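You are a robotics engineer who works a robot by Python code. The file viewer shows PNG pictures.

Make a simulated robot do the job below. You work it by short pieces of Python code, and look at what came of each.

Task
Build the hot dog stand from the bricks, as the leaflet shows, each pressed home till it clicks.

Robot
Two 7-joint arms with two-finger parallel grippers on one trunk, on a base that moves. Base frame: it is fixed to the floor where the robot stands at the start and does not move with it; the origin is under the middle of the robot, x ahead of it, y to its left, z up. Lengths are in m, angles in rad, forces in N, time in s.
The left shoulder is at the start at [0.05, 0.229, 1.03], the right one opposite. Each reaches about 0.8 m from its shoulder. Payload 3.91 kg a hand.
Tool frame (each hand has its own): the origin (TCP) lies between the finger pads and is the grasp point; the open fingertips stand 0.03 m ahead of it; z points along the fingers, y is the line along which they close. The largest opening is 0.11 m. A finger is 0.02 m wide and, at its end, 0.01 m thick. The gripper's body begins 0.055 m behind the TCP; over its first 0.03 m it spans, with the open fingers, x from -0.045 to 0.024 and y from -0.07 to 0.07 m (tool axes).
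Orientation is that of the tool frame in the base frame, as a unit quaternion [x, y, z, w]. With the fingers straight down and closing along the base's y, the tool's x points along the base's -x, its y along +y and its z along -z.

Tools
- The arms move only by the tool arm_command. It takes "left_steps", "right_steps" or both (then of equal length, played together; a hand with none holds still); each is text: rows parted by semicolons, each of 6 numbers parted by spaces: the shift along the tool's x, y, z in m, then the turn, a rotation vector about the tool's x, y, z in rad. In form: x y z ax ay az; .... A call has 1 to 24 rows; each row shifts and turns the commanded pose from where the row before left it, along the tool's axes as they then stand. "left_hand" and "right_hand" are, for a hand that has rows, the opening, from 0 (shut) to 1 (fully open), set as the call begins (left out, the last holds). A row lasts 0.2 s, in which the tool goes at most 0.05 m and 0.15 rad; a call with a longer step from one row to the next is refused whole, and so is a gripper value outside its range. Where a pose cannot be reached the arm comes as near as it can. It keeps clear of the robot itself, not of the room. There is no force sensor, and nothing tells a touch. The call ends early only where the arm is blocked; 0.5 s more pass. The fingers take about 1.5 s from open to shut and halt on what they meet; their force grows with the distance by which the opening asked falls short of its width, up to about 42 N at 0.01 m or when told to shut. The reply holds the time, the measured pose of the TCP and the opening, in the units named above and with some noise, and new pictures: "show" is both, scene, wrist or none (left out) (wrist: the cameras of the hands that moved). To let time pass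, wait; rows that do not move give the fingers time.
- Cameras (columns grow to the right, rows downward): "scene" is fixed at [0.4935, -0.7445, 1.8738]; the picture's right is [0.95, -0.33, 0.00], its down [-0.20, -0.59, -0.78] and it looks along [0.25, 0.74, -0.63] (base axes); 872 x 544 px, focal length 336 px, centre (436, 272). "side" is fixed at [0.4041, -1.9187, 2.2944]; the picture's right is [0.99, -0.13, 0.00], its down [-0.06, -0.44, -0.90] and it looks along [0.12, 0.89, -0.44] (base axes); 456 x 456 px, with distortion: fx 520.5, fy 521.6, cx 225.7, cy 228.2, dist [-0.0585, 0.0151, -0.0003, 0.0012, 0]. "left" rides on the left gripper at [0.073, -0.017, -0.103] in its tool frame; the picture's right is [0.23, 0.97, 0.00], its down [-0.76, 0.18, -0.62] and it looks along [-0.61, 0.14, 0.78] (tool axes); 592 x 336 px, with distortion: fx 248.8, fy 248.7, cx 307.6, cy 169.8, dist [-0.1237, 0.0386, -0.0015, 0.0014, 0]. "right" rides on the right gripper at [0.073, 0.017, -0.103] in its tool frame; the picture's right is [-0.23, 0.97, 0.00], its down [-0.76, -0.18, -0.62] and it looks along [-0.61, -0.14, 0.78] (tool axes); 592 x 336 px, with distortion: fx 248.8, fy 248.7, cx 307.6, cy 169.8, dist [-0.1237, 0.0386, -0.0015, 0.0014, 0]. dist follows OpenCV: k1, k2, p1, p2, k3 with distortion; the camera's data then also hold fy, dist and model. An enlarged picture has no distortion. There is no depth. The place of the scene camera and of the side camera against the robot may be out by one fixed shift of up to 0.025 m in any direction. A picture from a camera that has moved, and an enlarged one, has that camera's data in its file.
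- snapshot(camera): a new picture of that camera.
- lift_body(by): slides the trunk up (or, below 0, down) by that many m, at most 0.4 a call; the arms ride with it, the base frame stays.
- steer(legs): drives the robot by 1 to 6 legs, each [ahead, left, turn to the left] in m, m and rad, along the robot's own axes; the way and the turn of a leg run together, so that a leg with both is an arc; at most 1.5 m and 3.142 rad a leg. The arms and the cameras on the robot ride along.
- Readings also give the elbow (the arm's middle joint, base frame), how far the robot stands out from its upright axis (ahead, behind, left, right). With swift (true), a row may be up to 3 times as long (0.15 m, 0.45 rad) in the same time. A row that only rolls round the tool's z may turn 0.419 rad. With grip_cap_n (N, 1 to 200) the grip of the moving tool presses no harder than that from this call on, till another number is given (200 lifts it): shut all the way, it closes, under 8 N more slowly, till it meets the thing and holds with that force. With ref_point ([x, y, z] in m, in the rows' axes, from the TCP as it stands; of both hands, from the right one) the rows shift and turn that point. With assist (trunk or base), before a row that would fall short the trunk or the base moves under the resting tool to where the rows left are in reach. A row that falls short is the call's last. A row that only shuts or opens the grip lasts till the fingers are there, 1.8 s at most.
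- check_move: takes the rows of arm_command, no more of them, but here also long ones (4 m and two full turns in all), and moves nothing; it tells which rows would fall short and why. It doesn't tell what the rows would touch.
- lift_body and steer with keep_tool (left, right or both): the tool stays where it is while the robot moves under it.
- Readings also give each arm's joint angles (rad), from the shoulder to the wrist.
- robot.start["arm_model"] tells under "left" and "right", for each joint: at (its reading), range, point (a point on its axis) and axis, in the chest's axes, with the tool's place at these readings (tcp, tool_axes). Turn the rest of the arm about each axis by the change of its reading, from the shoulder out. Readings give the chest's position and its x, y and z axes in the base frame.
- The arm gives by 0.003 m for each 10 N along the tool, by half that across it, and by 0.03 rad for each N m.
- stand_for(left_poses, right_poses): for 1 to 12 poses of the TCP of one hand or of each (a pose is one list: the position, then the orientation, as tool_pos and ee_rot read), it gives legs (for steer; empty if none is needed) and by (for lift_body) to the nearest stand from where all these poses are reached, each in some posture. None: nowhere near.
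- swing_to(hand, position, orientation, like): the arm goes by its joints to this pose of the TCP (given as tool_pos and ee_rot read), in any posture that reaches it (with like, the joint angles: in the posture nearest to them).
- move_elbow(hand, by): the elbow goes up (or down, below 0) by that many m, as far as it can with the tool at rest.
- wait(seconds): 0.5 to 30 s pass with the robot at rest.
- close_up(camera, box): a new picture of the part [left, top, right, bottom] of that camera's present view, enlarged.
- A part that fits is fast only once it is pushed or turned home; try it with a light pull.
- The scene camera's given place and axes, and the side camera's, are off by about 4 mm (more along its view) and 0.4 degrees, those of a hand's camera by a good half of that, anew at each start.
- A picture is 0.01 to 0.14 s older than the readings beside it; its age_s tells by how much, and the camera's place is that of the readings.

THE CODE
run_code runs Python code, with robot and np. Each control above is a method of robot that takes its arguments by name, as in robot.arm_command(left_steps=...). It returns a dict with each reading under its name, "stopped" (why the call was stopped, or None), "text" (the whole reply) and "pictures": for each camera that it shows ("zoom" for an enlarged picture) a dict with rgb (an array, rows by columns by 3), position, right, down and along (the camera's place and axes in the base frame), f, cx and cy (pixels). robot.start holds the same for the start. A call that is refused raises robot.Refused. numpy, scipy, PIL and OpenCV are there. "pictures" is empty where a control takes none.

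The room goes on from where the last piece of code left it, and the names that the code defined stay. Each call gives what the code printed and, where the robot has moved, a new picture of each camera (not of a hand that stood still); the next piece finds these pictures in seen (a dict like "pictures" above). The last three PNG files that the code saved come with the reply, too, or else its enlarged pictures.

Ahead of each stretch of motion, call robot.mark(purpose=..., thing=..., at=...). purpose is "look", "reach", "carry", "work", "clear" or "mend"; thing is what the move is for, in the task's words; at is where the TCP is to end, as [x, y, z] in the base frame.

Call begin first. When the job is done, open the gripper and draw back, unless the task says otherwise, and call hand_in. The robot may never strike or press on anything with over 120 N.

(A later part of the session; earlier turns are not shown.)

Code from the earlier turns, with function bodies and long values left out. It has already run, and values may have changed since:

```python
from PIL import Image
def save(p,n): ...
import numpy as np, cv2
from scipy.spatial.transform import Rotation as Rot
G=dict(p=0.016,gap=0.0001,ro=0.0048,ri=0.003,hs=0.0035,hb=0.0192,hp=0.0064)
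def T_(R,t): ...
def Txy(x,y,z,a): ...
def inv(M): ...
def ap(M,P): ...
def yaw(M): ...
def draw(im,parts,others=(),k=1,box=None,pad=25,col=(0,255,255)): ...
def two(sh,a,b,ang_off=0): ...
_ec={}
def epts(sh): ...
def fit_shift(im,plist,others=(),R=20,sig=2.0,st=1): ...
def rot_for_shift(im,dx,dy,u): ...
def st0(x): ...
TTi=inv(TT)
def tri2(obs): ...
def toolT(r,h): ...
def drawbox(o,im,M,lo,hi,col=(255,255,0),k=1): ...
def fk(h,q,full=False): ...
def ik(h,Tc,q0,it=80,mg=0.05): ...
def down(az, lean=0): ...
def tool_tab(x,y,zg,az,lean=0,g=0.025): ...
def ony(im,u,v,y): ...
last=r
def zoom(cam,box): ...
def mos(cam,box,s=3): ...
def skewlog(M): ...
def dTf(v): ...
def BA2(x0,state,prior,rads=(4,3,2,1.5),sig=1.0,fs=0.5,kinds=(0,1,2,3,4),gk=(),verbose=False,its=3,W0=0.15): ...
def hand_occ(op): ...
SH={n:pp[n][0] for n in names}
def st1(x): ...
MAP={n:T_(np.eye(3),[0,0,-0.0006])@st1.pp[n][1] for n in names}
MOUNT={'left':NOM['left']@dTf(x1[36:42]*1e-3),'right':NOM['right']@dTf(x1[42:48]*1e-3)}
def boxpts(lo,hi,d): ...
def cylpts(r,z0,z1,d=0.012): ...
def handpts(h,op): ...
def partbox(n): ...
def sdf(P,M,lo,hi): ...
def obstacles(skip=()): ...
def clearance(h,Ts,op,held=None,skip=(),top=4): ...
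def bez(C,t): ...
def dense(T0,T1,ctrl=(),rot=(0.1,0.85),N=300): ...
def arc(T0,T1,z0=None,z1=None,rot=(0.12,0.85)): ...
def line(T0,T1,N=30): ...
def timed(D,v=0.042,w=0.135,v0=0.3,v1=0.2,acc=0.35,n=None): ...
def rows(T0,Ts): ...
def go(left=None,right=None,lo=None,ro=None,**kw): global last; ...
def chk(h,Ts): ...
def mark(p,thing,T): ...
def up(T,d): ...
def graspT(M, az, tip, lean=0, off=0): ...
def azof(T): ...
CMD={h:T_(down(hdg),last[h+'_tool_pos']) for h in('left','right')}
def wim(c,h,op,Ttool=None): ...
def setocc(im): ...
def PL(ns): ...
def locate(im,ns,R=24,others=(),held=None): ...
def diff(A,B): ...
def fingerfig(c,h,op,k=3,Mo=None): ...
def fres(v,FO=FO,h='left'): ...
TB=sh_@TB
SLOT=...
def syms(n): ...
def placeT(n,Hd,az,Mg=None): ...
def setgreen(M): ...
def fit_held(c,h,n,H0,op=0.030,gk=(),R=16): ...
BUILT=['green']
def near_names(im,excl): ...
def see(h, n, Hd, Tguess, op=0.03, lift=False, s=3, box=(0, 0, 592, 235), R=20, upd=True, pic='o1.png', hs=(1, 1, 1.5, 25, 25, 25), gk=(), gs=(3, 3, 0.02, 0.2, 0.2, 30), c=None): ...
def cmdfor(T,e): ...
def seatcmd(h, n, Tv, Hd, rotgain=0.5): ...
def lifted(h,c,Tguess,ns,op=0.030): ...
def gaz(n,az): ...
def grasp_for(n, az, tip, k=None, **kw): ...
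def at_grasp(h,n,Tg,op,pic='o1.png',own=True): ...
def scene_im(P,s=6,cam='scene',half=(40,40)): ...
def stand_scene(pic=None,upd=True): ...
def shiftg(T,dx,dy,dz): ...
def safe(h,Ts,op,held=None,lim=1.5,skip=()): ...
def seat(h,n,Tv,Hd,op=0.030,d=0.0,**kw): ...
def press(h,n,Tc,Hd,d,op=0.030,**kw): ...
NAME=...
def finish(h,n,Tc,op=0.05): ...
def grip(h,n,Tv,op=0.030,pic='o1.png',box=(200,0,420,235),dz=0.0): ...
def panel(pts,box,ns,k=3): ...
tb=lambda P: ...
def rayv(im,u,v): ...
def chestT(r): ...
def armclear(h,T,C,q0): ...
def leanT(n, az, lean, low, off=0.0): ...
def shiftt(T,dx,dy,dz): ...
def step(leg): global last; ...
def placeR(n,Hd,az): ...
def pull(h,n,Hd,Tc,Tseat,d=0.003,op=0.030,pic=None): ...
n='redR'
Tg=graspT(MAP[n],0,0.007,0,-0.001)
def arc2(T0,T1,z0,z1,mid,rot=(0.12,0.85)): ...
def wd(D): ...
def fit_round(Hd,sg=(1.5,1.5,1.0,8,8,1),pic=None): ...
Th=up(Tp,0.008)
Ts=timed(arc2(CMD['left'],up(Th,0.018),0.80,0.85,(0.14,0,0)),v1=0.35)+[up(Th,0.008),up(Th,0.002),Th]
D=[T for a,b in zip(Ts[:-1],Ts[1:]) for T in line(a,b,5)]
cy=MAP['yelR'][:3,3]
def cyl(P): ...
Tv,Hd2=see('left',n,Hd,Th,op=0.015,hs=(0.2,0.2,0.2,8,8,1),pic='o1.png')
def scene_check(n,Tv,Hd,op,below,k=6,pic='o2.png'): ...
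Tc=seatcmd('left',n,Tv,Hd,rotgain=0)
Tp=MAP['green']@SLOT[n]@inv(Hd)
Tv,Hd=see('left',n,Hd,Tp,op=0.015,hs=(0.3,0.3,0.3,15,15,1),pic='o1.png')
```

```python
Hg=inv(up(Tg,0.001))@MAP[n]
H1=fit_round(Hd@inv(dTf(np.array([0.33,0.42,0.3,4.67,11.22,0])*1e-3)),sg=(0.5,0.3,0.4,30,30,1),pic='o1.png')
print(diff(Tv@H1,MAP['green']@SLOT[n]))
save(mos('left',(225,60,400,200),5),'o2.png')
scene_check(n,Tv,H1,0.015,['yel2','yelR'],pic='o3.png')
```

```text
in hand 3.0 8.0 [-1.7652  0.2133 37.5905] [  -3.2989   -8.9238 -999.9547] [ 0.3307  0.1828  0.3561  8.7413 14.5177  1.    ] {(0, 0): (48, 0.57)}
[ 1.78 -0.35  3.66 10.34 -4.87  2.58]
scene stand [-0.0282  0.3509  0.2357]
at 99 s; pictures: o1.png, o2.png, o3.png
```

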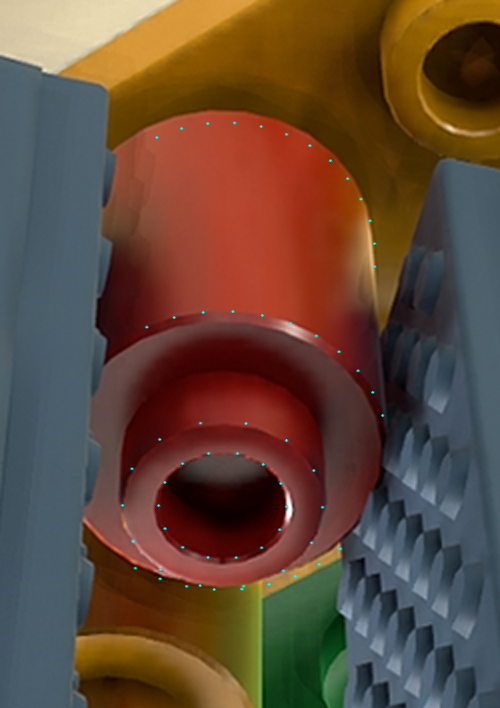

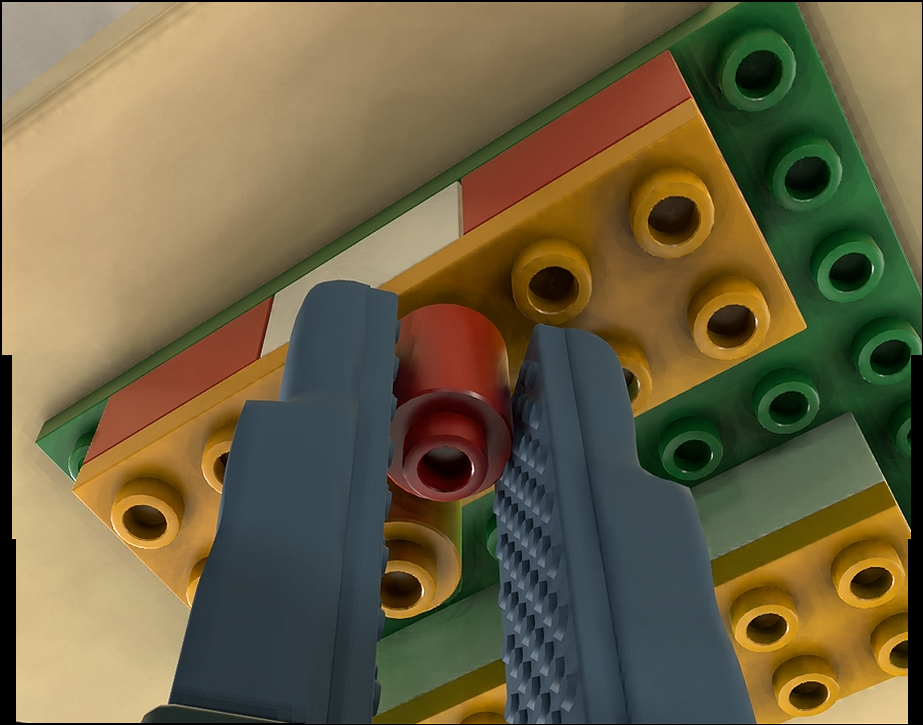

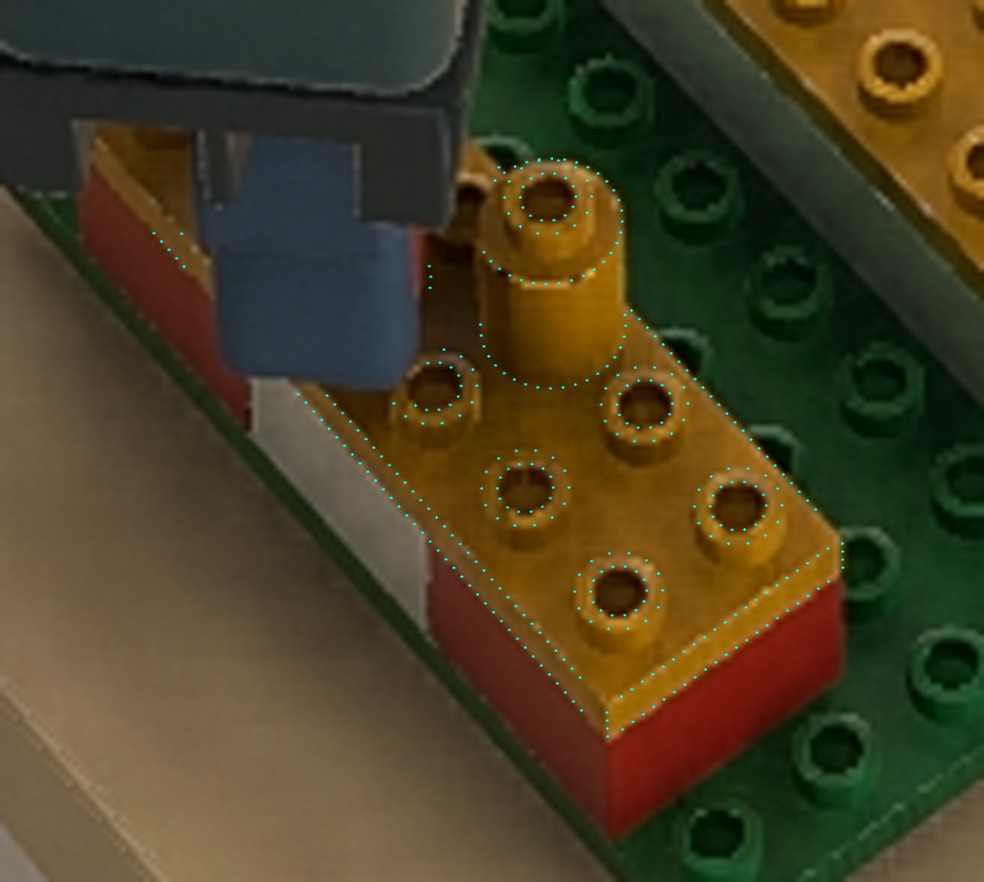

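```python
src=open('lib.py').read().replace("circ(0,0,h,a,0,36);circ(0,0,G['zb'],a,1,36)","circ(0,0,h,a,0,90);circ(0,0,G['zb'],a,1,90);nc=40")
Gs=dict(G);open('lib.py','w').write(src);exec(src);G.update(Gs);_ec.clear()
def fit_round(Hd,sg=(0.6,0.3,0.5,80,20,1),pic=None,c=None,tilts=np.arange(-0.15,0.151,0.025)):
    i6=wim(mos('left',(262,90,362,170),6) if c is None else c,'left',0.015,np.eye(4));best=None;ctr=ap(Hd,[0,0,0.014])
    for t_ in tilts:
        Rr=Rot.from_rotvec([0,t_,0]).as_matrix();H=T_(Rr,ctr-Rr@ctr)@Hd
        v,dx,dy=fit_shift(i6,[(SH[n],H)],R=10,sig=1.5,st=1)
        if best is None or v>best[0]: best=(v,dx,dy,H,t_)
    v,dx,dy,H,t_=best;d=((H[:3,3]-i6.T[:3,3])@i6.T[:3,2])/i6.f;H0=T_(np.eye(3),i6.T[:3,:3]@[dx*d,dy*d,0])@H
    f=lambda x:T_(np.eye(3),ctr)@dTf(np.r_[x[:3],x[4],x[3],x[5]]*1e-3)@T_(np.eye(3),-ctr)@H0
    x,cov=BA2(np.zeros(6),lambda x:[(i6,MOUNT['left'],[(SH[n],f(x))],[])],lambda x:x/np.array(sg),rads=(3,2,1.5));H=f(x)
    print('in hand',round(v,2),round(t_,3),dx,dy,H[:3,3]*1e3,H[:3,2]*1e3,np.sqrt(np.diag(cov)),BA2.stats)
    if pic: Image.fromarray(draw(i6,[(SH[n],H)],k=2,pad=60)).save(pic)
    return H
H1=fit_round(H1,pic='o1.png');print(diff(Tv@H1,MAP['green']@SLOT[n]))
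mark('mend',NAME[n],up(Tp,0.006))
go(left=[up(Tc,0.001),up(Tc,0.005),up(Tc,0.0065)])
H1=fit_round(H1,pic='o2.png')
Tv,H2_=see('left',n,H1,up(Tp,0.0065),op=0.015,hs=(0.1,0.1,0.1,3,3,1),pic='o3.png');print(diff(Tv@H1,MAP['green']@SLOT[n]))
```

```text
in hand 0.62 0.025 0.0 -2.0 [-1.0215 -0.1501 37.6071] [ -37.3289    5.9514 -999.2853] [0.2048 0.0777 0.3467 5.5334 5.421  1.    ] {(0, 0): (147, 0.36)}
[ 1.   -0.09  3.65 23.83 29.74  2.25]
t=100.2 left rows=3 tab=[ 0.0399 -0.4954  0.7964] err=[-0.9  1.1  0.4  2.4  1.5  2.8] open=0.0144 q=[ 1.27  0.46 -1.48  2.27  1.34 -1.7   1.26] chestz=1.0334
in hand 0.61 0.025 0.0 1.0 [-0.8851 -0.1756 37.3061] [ -49.0694    6.6362 -998.7733] [0.2079 0.0804 0.3516 5.7449 5.8152 1.    ] {(0, 0): (144, 0.33)}
see 0.66 -4.0 0.0 0.59 -1.0 1.0 {'green': (432, 0.34), 'white22': (48, 0.14), 'redB': (57, 0.35), 'redA': (119, 0.21), 'white1': (93, 0.17), 'yel1': (211, 0.27), 'yel2': (267, 0.28), 'yelR': (36, 0.59), 'redR': (120, 0.46), 'blue': (87, 0.13), 'orange6': (85, 0.11), 'orange22': (30, 0.83)}
 stand moved [ 0.17 -0.04 -0.   -0.02 -0.02 -0.58] sd [0.23 0.31 0.02 0.2  0.2  1.09] | vis-cmd [0.5  0.05 0.72 3.24 1.78 5.25] vis-read [ 1.4  -1.01  0.37  0.86  0.32  2.45]
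 slip in hand [ 0.12 -0.1   0.1  -1.27 -0.65  0.  ] | PIECE-SEAT (table axes) [ 0.33  0.34  7.56 33.27 42.52  5.39]
[ 0.31  0.5   7.46 34.61 42.11  5.36]
at 100 s; pictures: scene, left, side, o1.png, o2.png, o3.png
```

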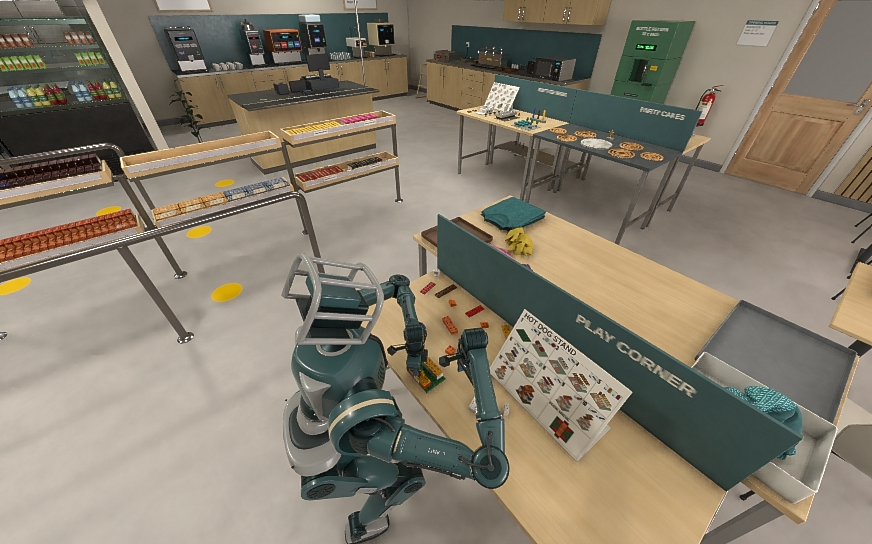

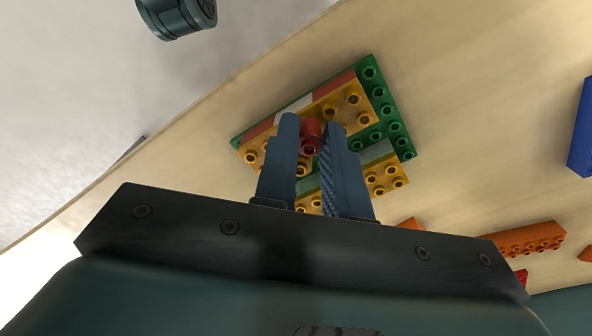

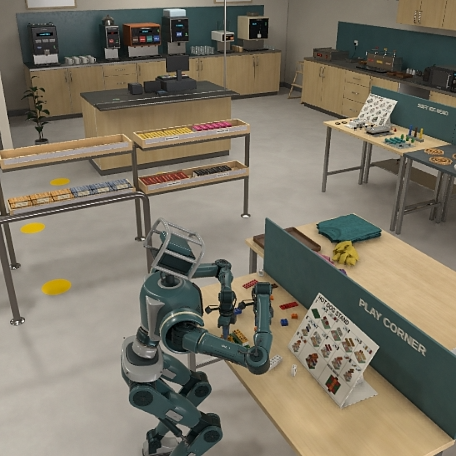

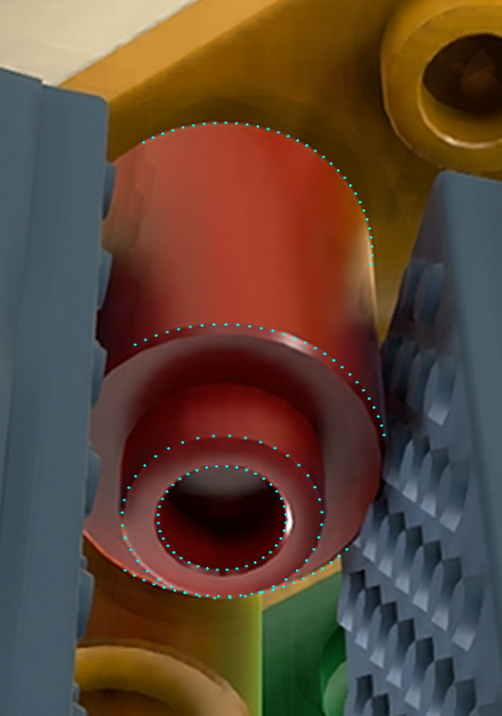

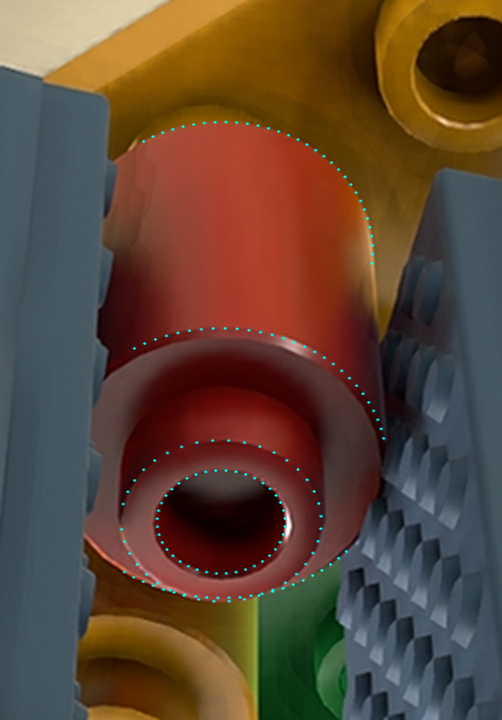

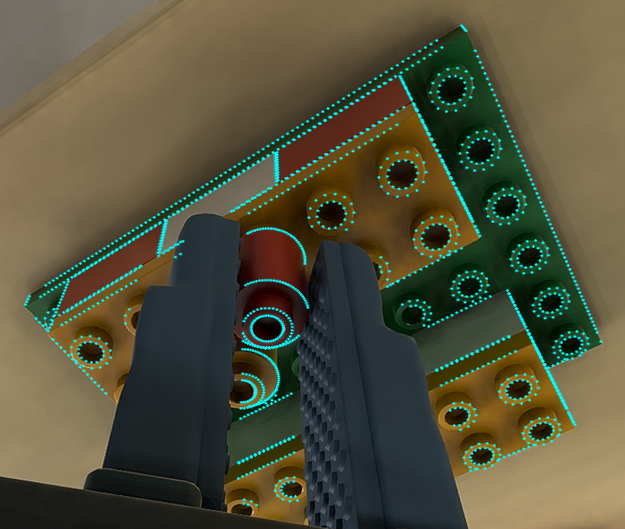

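```python
Hd=H1
Tc=seatcmd('left',n,Tv,Hd);Tp=MAP['green']@SLOT[n]@inv(Hd)
Ts=[line(CMD['left'],up(Tc,0.0075),3)[1],up(Tc,0.0072),up(Tc,0.0055)];chk('left',Ts+[up(Tc,-0.004)])
go(left=Ts)
Hd=fit_round(Hd,tilts=[0.0],pic='o2.png')
Tv,H2_=see('left',n,Hd,up(Tp,0.0055),op=0.015,hs=(0.1,0.1,0.1,3,3,1),pic='o1.png');print(diff(Tv@Hd,MAP['green']@SLOT[n]))
scene_check(n,Tv,Hd,0.010,['yel2','yelR'],pic='o3.png')
```

```text
every row is in reach
t=101.1 left rows=3 tab=[ 0.0385 -0.4954  0.7932] err=[-0.4  0.3 -0.8  6.8  3.5 -2. ] open=0.0144 q=[ 1.27  0.47 -1.5   2.3   1.28 -1.69  1.27] chestz=1.0336
in hand 0.65 0.0 0.0 0.0 [-0.8263 -0.1839 37.1533] [ -47.1251    5.8275 -998.872 ] [0.2043 0.0779 0.3466 5.5546 5.4867 1.    ] {(0, 0): (146, 0.3)}
see 0.64 2.0 0.0 0.59 0.0 1.0 {'green': (440, 0.36), 'white22': (50, 0.11), 'redB': (51, 0.25), 'redA': (90, 0.31), 'white1': (67, 0.24), 'yel1': (242, 0.29), 'yel2': (235, 0.31), 'yelR': (68, 0.55), 'redR': (133, 0.41), 'blue': (53, 0.09), 'orange6': (121, 0.16), 'orange22': (57, 0.39)}
 stand moved [-0.33 -0.34 -0.   -0.01 -0.02 -0.77] sd [0.21 0.28 0.02 0.2  0.2  1.01] | vis-cmd [ 0.59 -0.26  0.04  5.63  4.25  0.34] vis-read [ 1.03 -0.53  0.82 -1.2   0.77  2.32]
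 slip in hand [ 0.07  0.03  0.1   0.45 -0.46 -0.  ] | PIECE-SEAT (table axes) [ 0.38 -0.6   5.04  1.79 -0.29 -4.19]
[ 0.31 -0.57  4.94  1.78  0.37 -4.19]
scene stand [-0.1537  0.5399 -0.4171]
at 101 s; pictures: scene, side, o2.png, o1.png, o3.png
```

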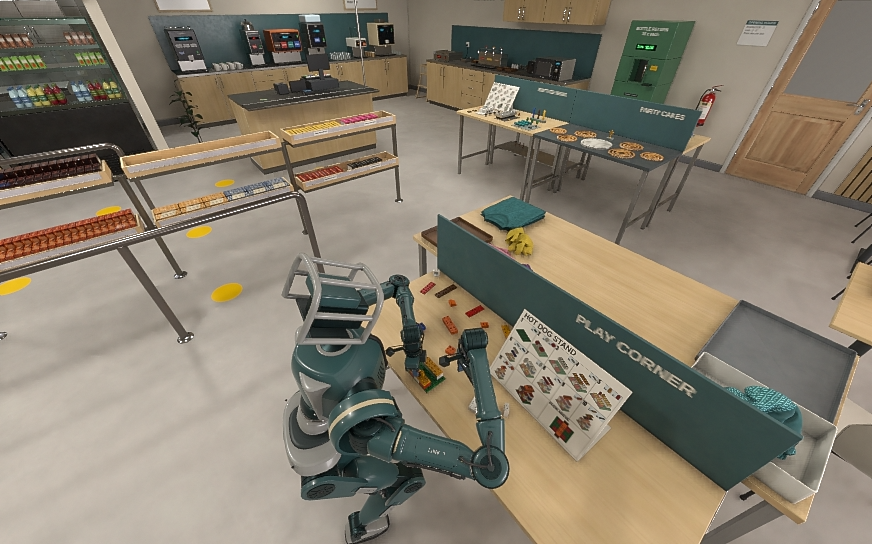

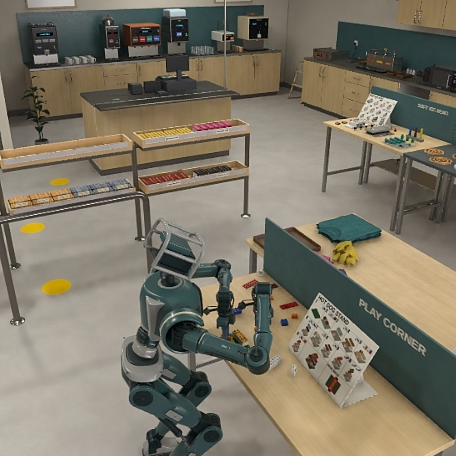

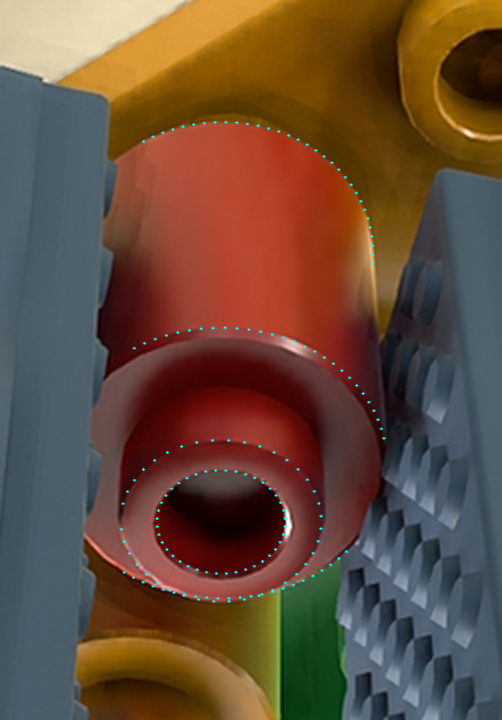

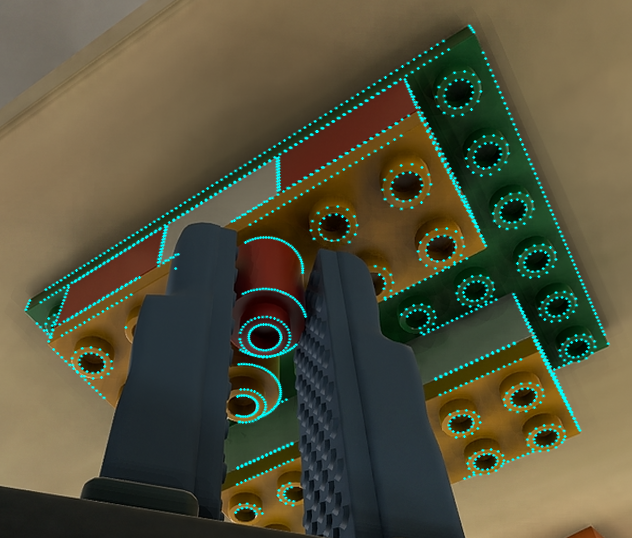

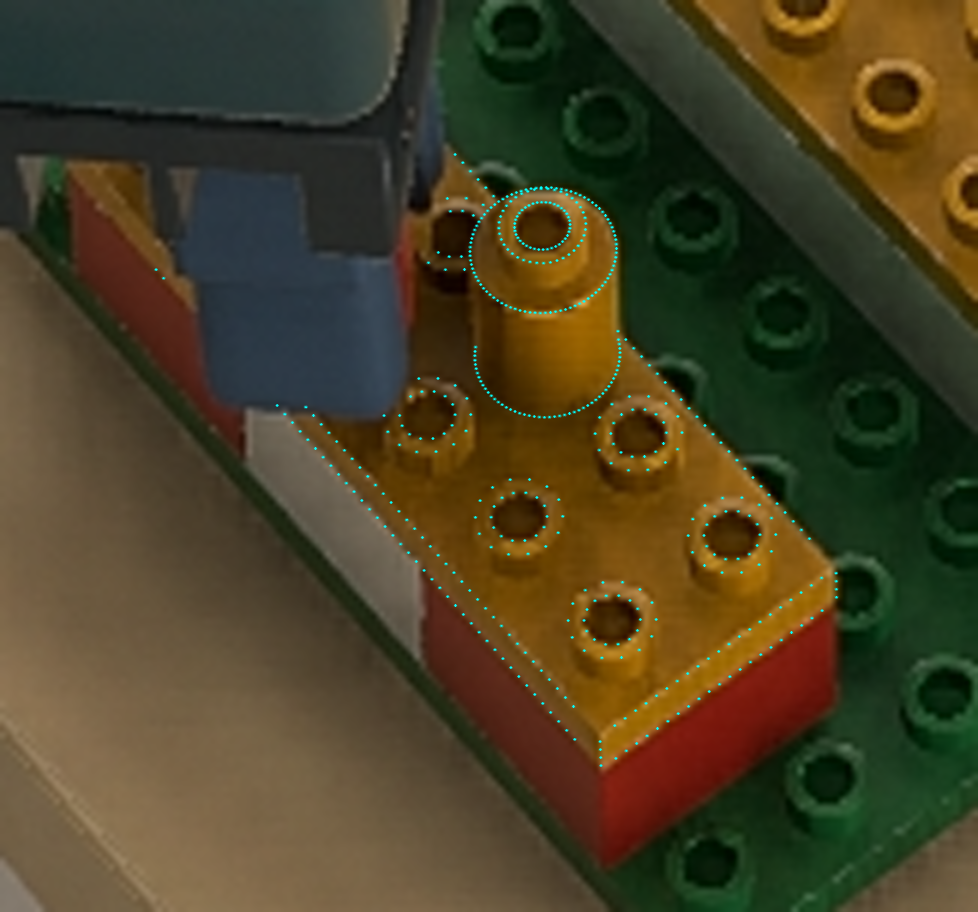

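```python
Tc=shiftt(seatcmd('left',n,Tv,Hd,rotgain=0),-0.0001,0.0001,0);Tp=MAP['green']@SLOT[n]@inv(Hd)
go(left=[up(Tc,0.0048),up(Tc,0.0036),up(Tc,0.0024)])
Hd=fit_round(Hd,tilts=[0.0],pic='o2.png')
Tv,H2_=see('left',n,Hd,up(Tp,0.003),op=0.015,hs=(0.1,0.1,0.1,3,3,1),pic='o1.png');print(diff(Tv@Hd,MAP['green']@SLOT[n]))
```

```text
t=102.0 left rows=3 tab=[ 0.0391 -0.4939  0.7914] err=[ 0.5  1.1 -0.   6.8  3.5 -2. ] open=0.0144 q=[ 1.26  0.48 -1.5   2.3   1.27 -1.69  1.27] chestz=1.0337
in hand 0.64 0.0 0.0 0.0 [-0.7902 -0.1981 37.0607] [ -46.232     5.6028 -998.915 ] [0.205  0.0784 0.3488 5.5645 5.5539 1.    ] {(0, 0): (147, 0.29)}
see 0.67 0.0 0.0 0.58 0.0 1.0 {'green': (441, 0.39), 'white22': (53, 0.12), 'redB': (53, 0.25), 'redA': (92, 0.26), 'white1': (69, 0.25), 'yel1': (234, 0.26), 'yel2': (226, 0.32), 'yelR': (64, 0.57), 'redR': (131, 0.4), 'orange6': (101, 0.08), 'orange22': (52, 0.13)}
 stand moved [-0.66  0.01 -0.   -0.02 -0.02 -4.26] sd [0.27 0.3  0.02 0.2  0.2  1.32] | vis-cmd [0.88 0.35 0.57 5.68 5.05 0.34] vis-read [ 0.37 -0.75  0.61 -1.15  1.58  2.32]
 slip in hand [ 0.07  0.02  0.09  0.33 -0.49 -0.  ] | PIECE-SEAT (table axes) [ 0.15 -0.13  3.11  1.26 -0.22  0.08]
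[ 0.08 -0.1   3.02  1.36  0.38  0.08]
at 102 s; pictures: scene, side, o2.png, o1.png
```

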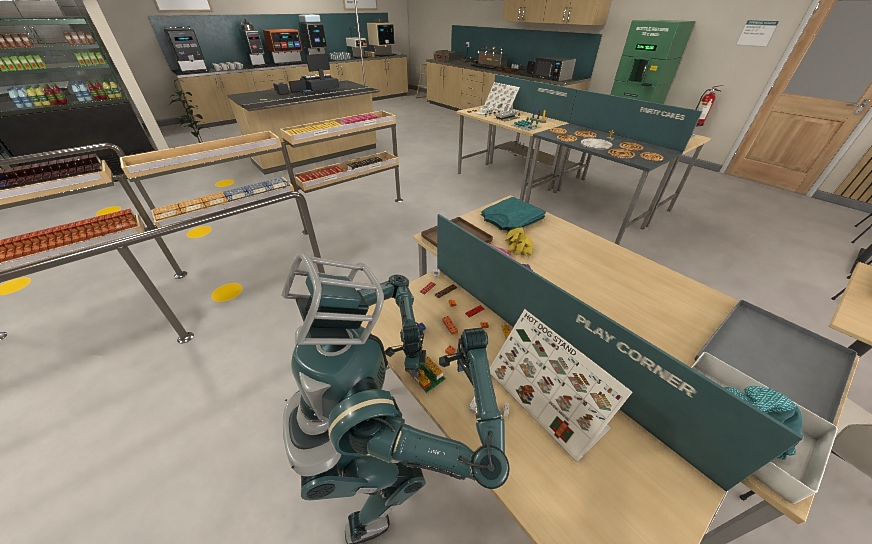

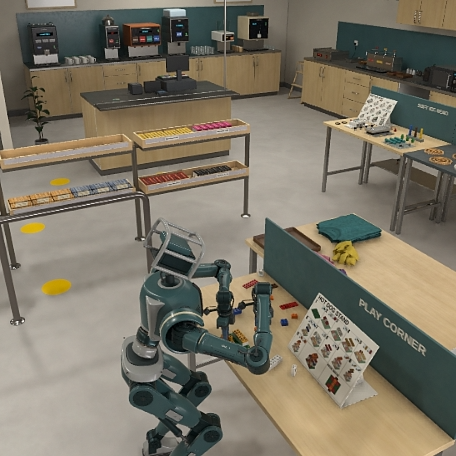

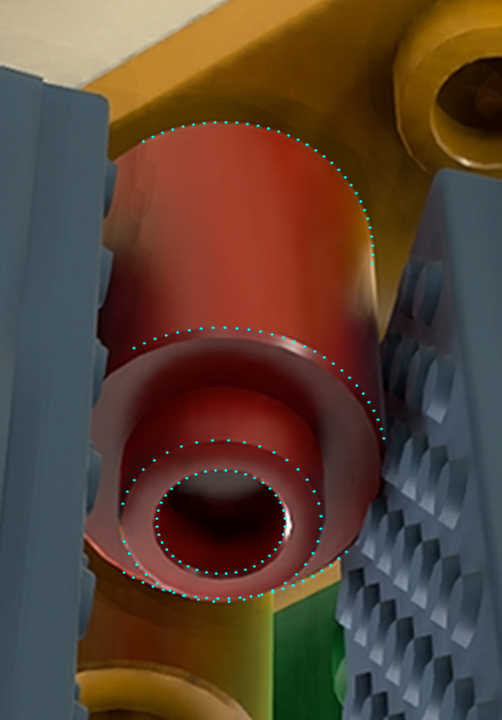

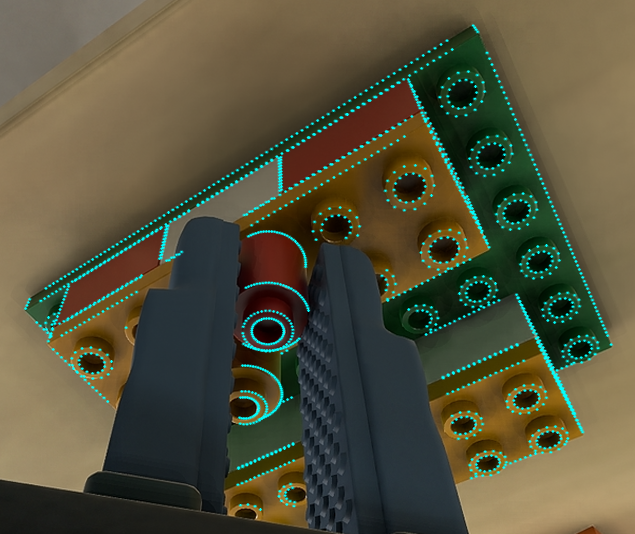

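```python
mark('work',NAME[n],Tp)
go(left=[up(Tc,0.0),up(Tc,-0.003)])
Hd=fit_round(Hd,tilts=[0.0,0.025,0.05,-0.025],pic='o2.png')
Tv,H2_=see('left',n,Hd,Tp,op=0.015,hs=(0.1,0.1,0.1,3,3,1),pic='o1.png');print(diff(Tv@Hd,MAP['green']@SLOT[n]))
if see.e[2]<0.9:
    Tseat=Tv.copy();e=pull('left',n,Hd,Tc,Tseat,d=0.0025,op=0.015,pic='o3.png')
```

```text
t=102.7 left rows=2 tab=[ 0.0388 -0.4947  0.79  ] err=[ 0.2  0.4  4.   5.1  4.6 -0.1] open=0.0144 q=[ 1.26  0.48 -1.51  2.3   1.26 -1.69  1.26] chestz=1.0338
in hand 0.62 0.0 0.0 0.0 [-0.8028 -0.2026 36.9855] [ -43.6736    5.0682 -999.033 ] [0.2086 0.0812 0.3535 5.8967 5.9585 1.    ] {(0, 0): (147, 0.34)}
see 0.64 -2.0 2.0 0.58 0.0 1.0 {'green': (439, 0.4), 'white22': (42, 0.09), 'redB': (52, 0.23), 'redA': (93, 0.34), 'white1': (63, 0.23), 'yel1': (223, 0.27), 'yel2': (216, 0.27), 'yelR': (62, 0.5), 'redR': (131, 0.35), 'orange6': (89, 0.06), 'orange22': (41, 0.12)}
 stand moved [-0.08 -0.04 -0.   -0.02 -0.01 -0.31] sd [0.29 0.34 0.02 0.2  0.2  1.41] | vis-cmd [ 0.75  0.4   2.74  5.82  3.65 -0.36] vis-read [ 0.52  0.05 -1.22  0.72 -0.91 -0.29]
 slip in hand [ 0.07  0.04  0.09  0.45 -0.57 -0.  ] | PIECE-SEAT (table axes) [ 0.13 -0.17 -0.04 -0.02 -3.93 -0.31]
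[ 0.05 -0.15 -0.13  0.05 -3.2  -0.31]
t=103.7 left rows=3 tab=[ 0.0378 -0.4948  0.7927] err=[-0.8  0.2  1.2  2.5 -3.3 -2. ] open=0.0144 q=[ 1.26  0.48 -1.5   2.31  1.26 -1.69  1.27] chestz=1.0336
PULL: stand shift in picture 0.53 -2.0 -6.0 [ -0.16  -1.25  -0.93 -27.06   3.31  -1.16] piece-seat [  0.46  -0.16  -0.2    1.26 -31.16   0.8 ] slip [-0.01  0.09  0.1   3.63  2.44  0.  ]
lift [0.6399 0.004 ] {(0, 0): (116, 0.12), (0, 1): (52, 0.1)} hand vs seated [-0.15 -0.47  4.25 -1.42 -0.67 -0.12] vis-cmd [ 0.6  -0.07  1.49  4.4   2.98 -0.49]
at 104 s; pictures: scene, side, o2.png, o1.png, o3.png
```

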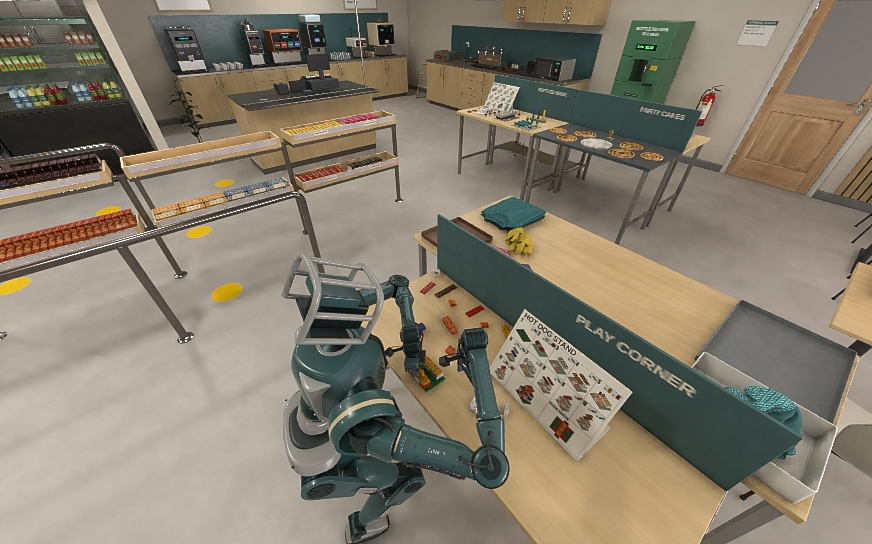

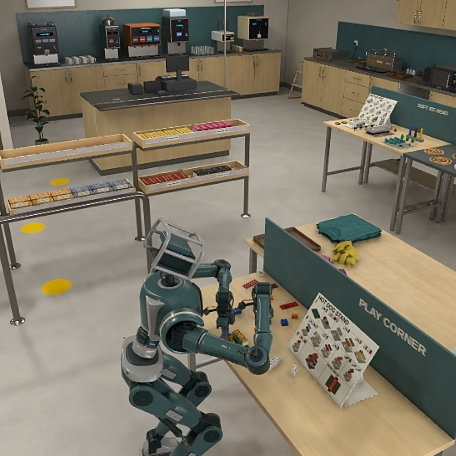

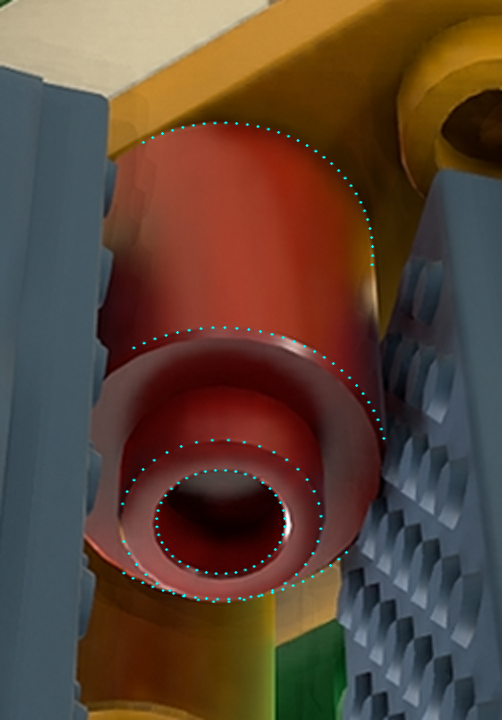

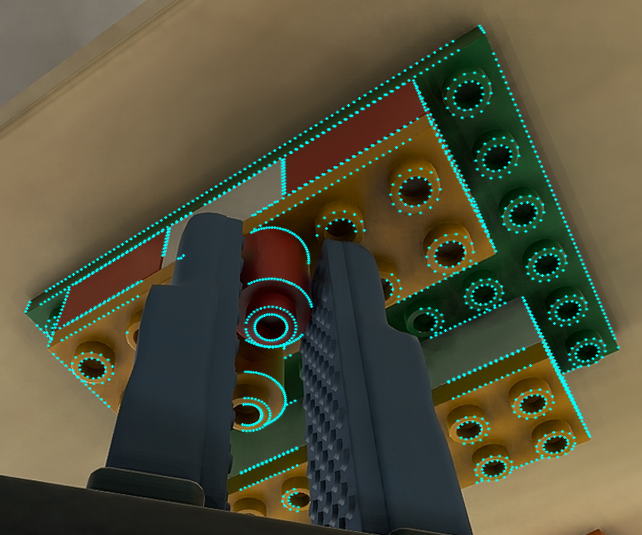

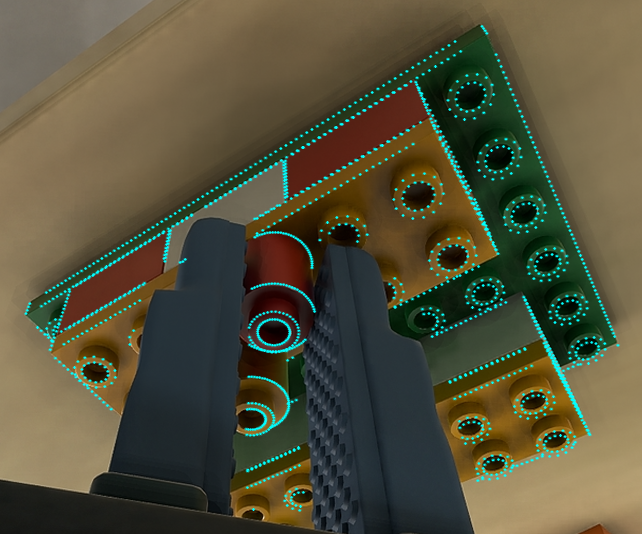

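```python
finish('left',n,up(Tc,-0.0012),op=0.030)
SLOT['redR']=Txy(*SLOT['redR'][:3,3],0);setgreen(MAP['green'])
C0=chestT(last);ql=np.array([1.24,1.2,-1.4,1.61,1.44,-1.44,0.5])
y1=np.degrees(yaw(TTi@MAP['win1']))
for az in(y1+90,y1):
  for lean in(20,28,34,40):
    T=leanT('win1',az,lean,0.020,0.004)
    cl=clearance('left',[T],0.046 if az>0 else 0.03,skip=('win1','table'),top=3)
    q,e,d,ac=armclear('left',T,C0,ql);print(round(az),lean,[(k,v[0]) for k,v in cl],round(e,3),round(d,3),ac,np.round(q,1))
qr=np.array(last['right_joint angles'])
for nm,T in dict(w2=grasp_for('white2',10,0.005),w2p=graspT(MAP['green']@Txy(0,0.032,0.0512,0),0,0.005),win2=grasp_for('win2',-50,0.022,k=90),win2p=graspT(MAP['green']@Txy(-0.04,-0.032,0.032,0),0,0.022)).items():
    print(nm,round(azof(T)),armclear('right',T,C0,qr),clearance('right',[T],0.05,top=3))
```

```text
t=104.1 left rows=1 tab=[ 0.0383 -0.4942  0.7883] err=[-0.2  0.8  0.5  1.9 -0.5 -2. ] open=0.0144 q=[ 1.25  0.48 -1.51  2.31  1.25 -1.69  1.27] chestz=1.0337
t=104.9 left rows=1 tab=[ 0.0375 -0.4937  0.7861] err=[-1.   1.3 -1.7  1.9 -0.5 -2. ] open=0.0299 q=[ 1.25  0.48 -1.51  2.31  1.25 -1.68  1.27] chestz=1.0336
43 20 [(('body', 'divider'), 5.9), (('finger', 'divider'), 11.7), (('wrist', 'divider'), 36.2)] 0.018 0.608 [(('fore', 'divider'), 64)] [ 1.4  0.7 -1.4  0.4  1.3 -1.2  0.7]
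43 28 [(('finger', 'divider'), 12.1), (('body', 'divider'), 14.8), (('finger', 'redp1'), 52.2)] 0.0 0.598 [(('fore', 'divider'), 71)] [ 1.3  0.8 -1.4  0.5  1.1 -1.1  0.9]
43 34 [(('finger', 'divider'), 12.5), (('body', 'divider'), 21.2), (('finger', 'redp1'), 50.3)] 0.0 0.583 [(('fore', 'divider'), 85)] [ 1.3  0.9 -1.4  0.7  1.  -1.1  1.1]
43 40 [(('finger', 'divider'), 13.0), (('body', 'divider'), 27.4), (('cam', 'brown'), 44.4)] 0.0 0.57 [(('fore', 'divider'), 98)] [ 1.3  0.9 -1.4  0.9  0.8 -1.1  1.2]
-47 20 [(('body', 'divider'), 4.0), (('finger', 'divider'), 16.9), (('wrist', 'divider'), 34.2)] 0.049 0.611 [(('fore', 'divider'), 90)] [ 1.4  0.7 -1.1  0.1  1.6 -1.3 -1.3]
-47 28 [(('body', 'divider'), 12.6), (('finger', 'divider'), 17.3), (('finger', 'redp1'), 39.2)] 0.042 0.606 [(('fore', 'divider'), 106)] [ 1.2  0.9 -1.   0.4  1.7 -1.3 -1.2]
-47 34 [(('finger', 'divider'), 17.7), (('body', 'divider'), 20.3), (('finger', 'redp1'), 39.5)] 0.039 0.606 [(('fore', 'divider'), 115)] [ 1.2  0.9 -0.9  0.4  1.7 -1.3 -1.2]
-47 40 [(('finger', 'divider'), 18.1), (('body', 'divider'), 28.5), (('finger', 'redp1'), 38.5)] 0.037 0.606 [(('fore', 'divider'), 127)] [ 1.1  0.9 -0.8  0.4  1.8 -1.2 -1.3]
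w2 18 (array([ 1.1666,  0.5792, -1.3228,  1.7187, -1.9005,  1.6359, -2.6297]), 6.112866830374031e-05, np.float64(0.4286420250811671), [(('fore', 'white2'), 154)]) [(('finger', 'table'), (5.0, 0)), (('finger', 'white2'), (9.0, 0)), (('finger', 'win2'), (51.5, 0))]
w2p -89 (array([ 1.2904,  0.0718, -1.419 ,  1.7346, -1.8293,  1.7405, -0.2219]), 4.2861298414224175e-06, np.float64(0.4251636636316026), [(('upper', 'white2'), 170)]) [(('finger', 'yelR'), (13.0, 0)), (('finger', 'yel1'), (21.8, 0)), (('finger', 'yel2'), (23.8, 0))]
win2 -49 (array([ 1.2065,  0.6305, -1.2386,  1.4529, -1.8746,  1.6423, -1.7815]), 6.2545957136345795e-06, np.float64(0.4826005801987355), [(('fore', 'strut'), 108)]) [(('finger', 'win2'), (9.0, 0)), (('finger', 'table'), (22.0, 0)), (('finger', 'leaflet'), (38.6, 0))]
win2p -89 (array([ 1.2831, -0.0207, -1.4816,  1.872 , -1.821 ,  1.7429,  0.0169]), 1.0454939107845627e-06, np.float64(0.3940097562196513), [(('upper', 'white2'), 161)]) [(('finger', 'redR'), (16.6, 0)), (('finger', 'yel2'), (19.9, 0)), (('finger', 'yel1'), (22.0, 0))]
at 105 s; pictures: scene, left, side
```

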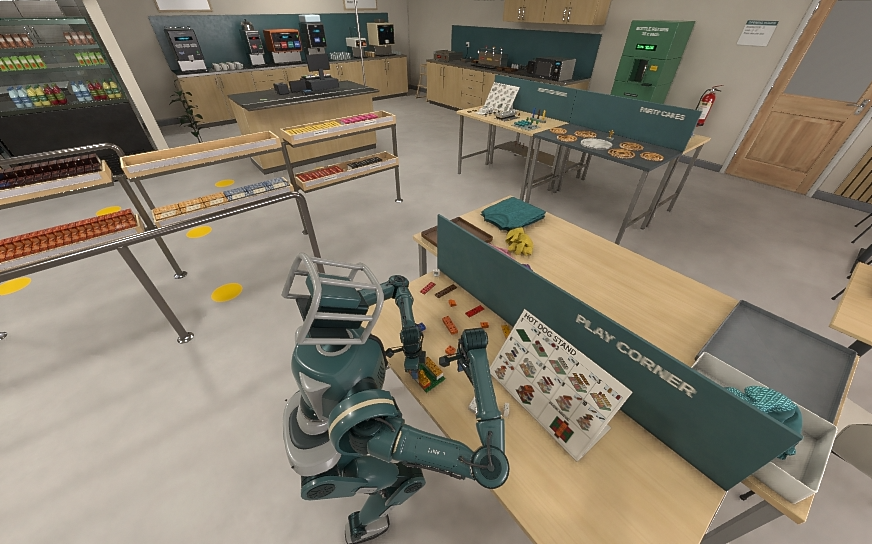

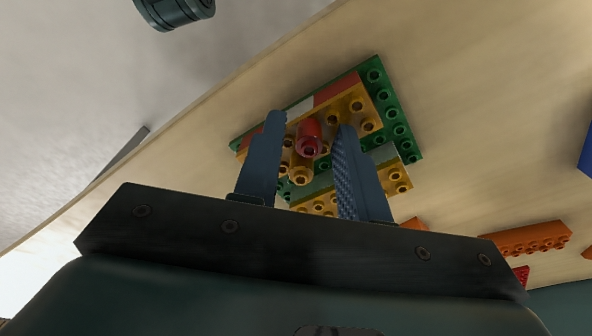

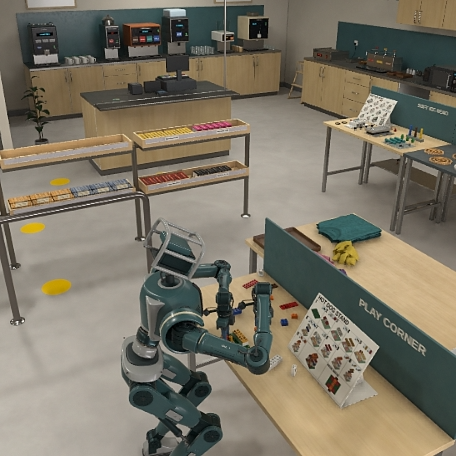

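```python
CMD['left']=shiftt(CMD['left'],0.0003,0,0.0005)
n='blue';Tg=grasp_for(n,0,0.006)
Ts=timed(arc2(CMD['left'],Tg,0.86,0.82,(0.05,0,0)));safe('left',Ts,0.05,lim=3)
TgR=grasp_for('white2',10,0.006);ThR=up(TgR,0.03)
TsR=timed(arc(CMD['right'],ThR,None,ThR[2,3]+0.05,rot=(0,0.85)),n=len(Ts));safe('right',TsR,0.11,lim=3)
mark('reach',NAME[n],Tg);go(left=Ts,right=TsR,lo=0.05,ro=0.05,grip_cap_n=200)
Tv=at_grasp('left',n,Tg,0.05,pic='o2.png');stand_scene('o1.png')
R2=mos('right',(0,0,592,235),3);R2z=mos('right',(130,40,480,230),4)
Image.fromarray(np.vstack([fingerfig(R2z,'right',0.05)])).save('o3.png')
```

```text
clear 11 [(('finger', 'table'), (6.0, 29)), (('finger', 'blue'), (8.4, 25)), (('finger', 'redR'), (14.7, 0)), (('finger', 'yelR'), (20.1, 0)), (('finger', 'yel2'), (29.1, 0))]
clear 11 [(('finger', 'win2'), (28.2, 29)), (('finger', 'table'), (36.0, 29)), (('finger', 'white2'), (41.0, 29)), (('body', 'win2'), (84.5, 29)), (('finger', 'green'), (89.3, 29))]
t=107.6 left rows=11 tab=[ 0.1784 -0.2925  0.7562] err=[-1.4  1.4  0.2 -2.   0.4 -0.2] open=0.0499 q=[ 1.1   1.21 -1.36  2.13  1.32 -1.46  1.12] chestz=1.0341
t=107.6 right rows=11 tab=[ 0.1631 -0.7166  0.7862] err=[ 0.7 -1.6  0.2 -2.   0.  -4.3] open=0.0498 q=[ 1.35  0.6  -1.48  1.74 -1.75  1.58 -2.59] chestz=1.0341
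locate 0.64 -4.0 2.0 {'blue': (590, 0.26), 'orange22': (212, 0.31)} sd [0.08 0.22 0.1  1.5  0.55 0.25]
 vis-target [-0.51  0.92  0.02 -2.34  4.89  0.5 ] vis-cmd [-0.51  0.92  0.02 -2.34  4.89  0.5 ] vis-read [ 0.93 -0.52 -0.18 -0.38  4.48  0.69]
stand by scene camera [ 0.39  0.2  -0.38] {'green': (540, 0.22), 'white22': (63, 0.23), 'redB': (116, 0.15), 'redA': (65, 0.17), 'white1': (204, 0.27), 'yel1': (416, 0.41), 'yel2': (364, 0.32), 'yelR': (132, 0.39), 'redR': (148, 0.34)}
[[600.6, 374.3], [643.1, 484.1]] [497 305] 2.4193548387096775
[[938.6, 300.8], [955.9, 421.6]] [823 237] 2.4193548387096775
at 108 s; pictures: scene, right, left, side, o2.png, o1.png, o3.png
```

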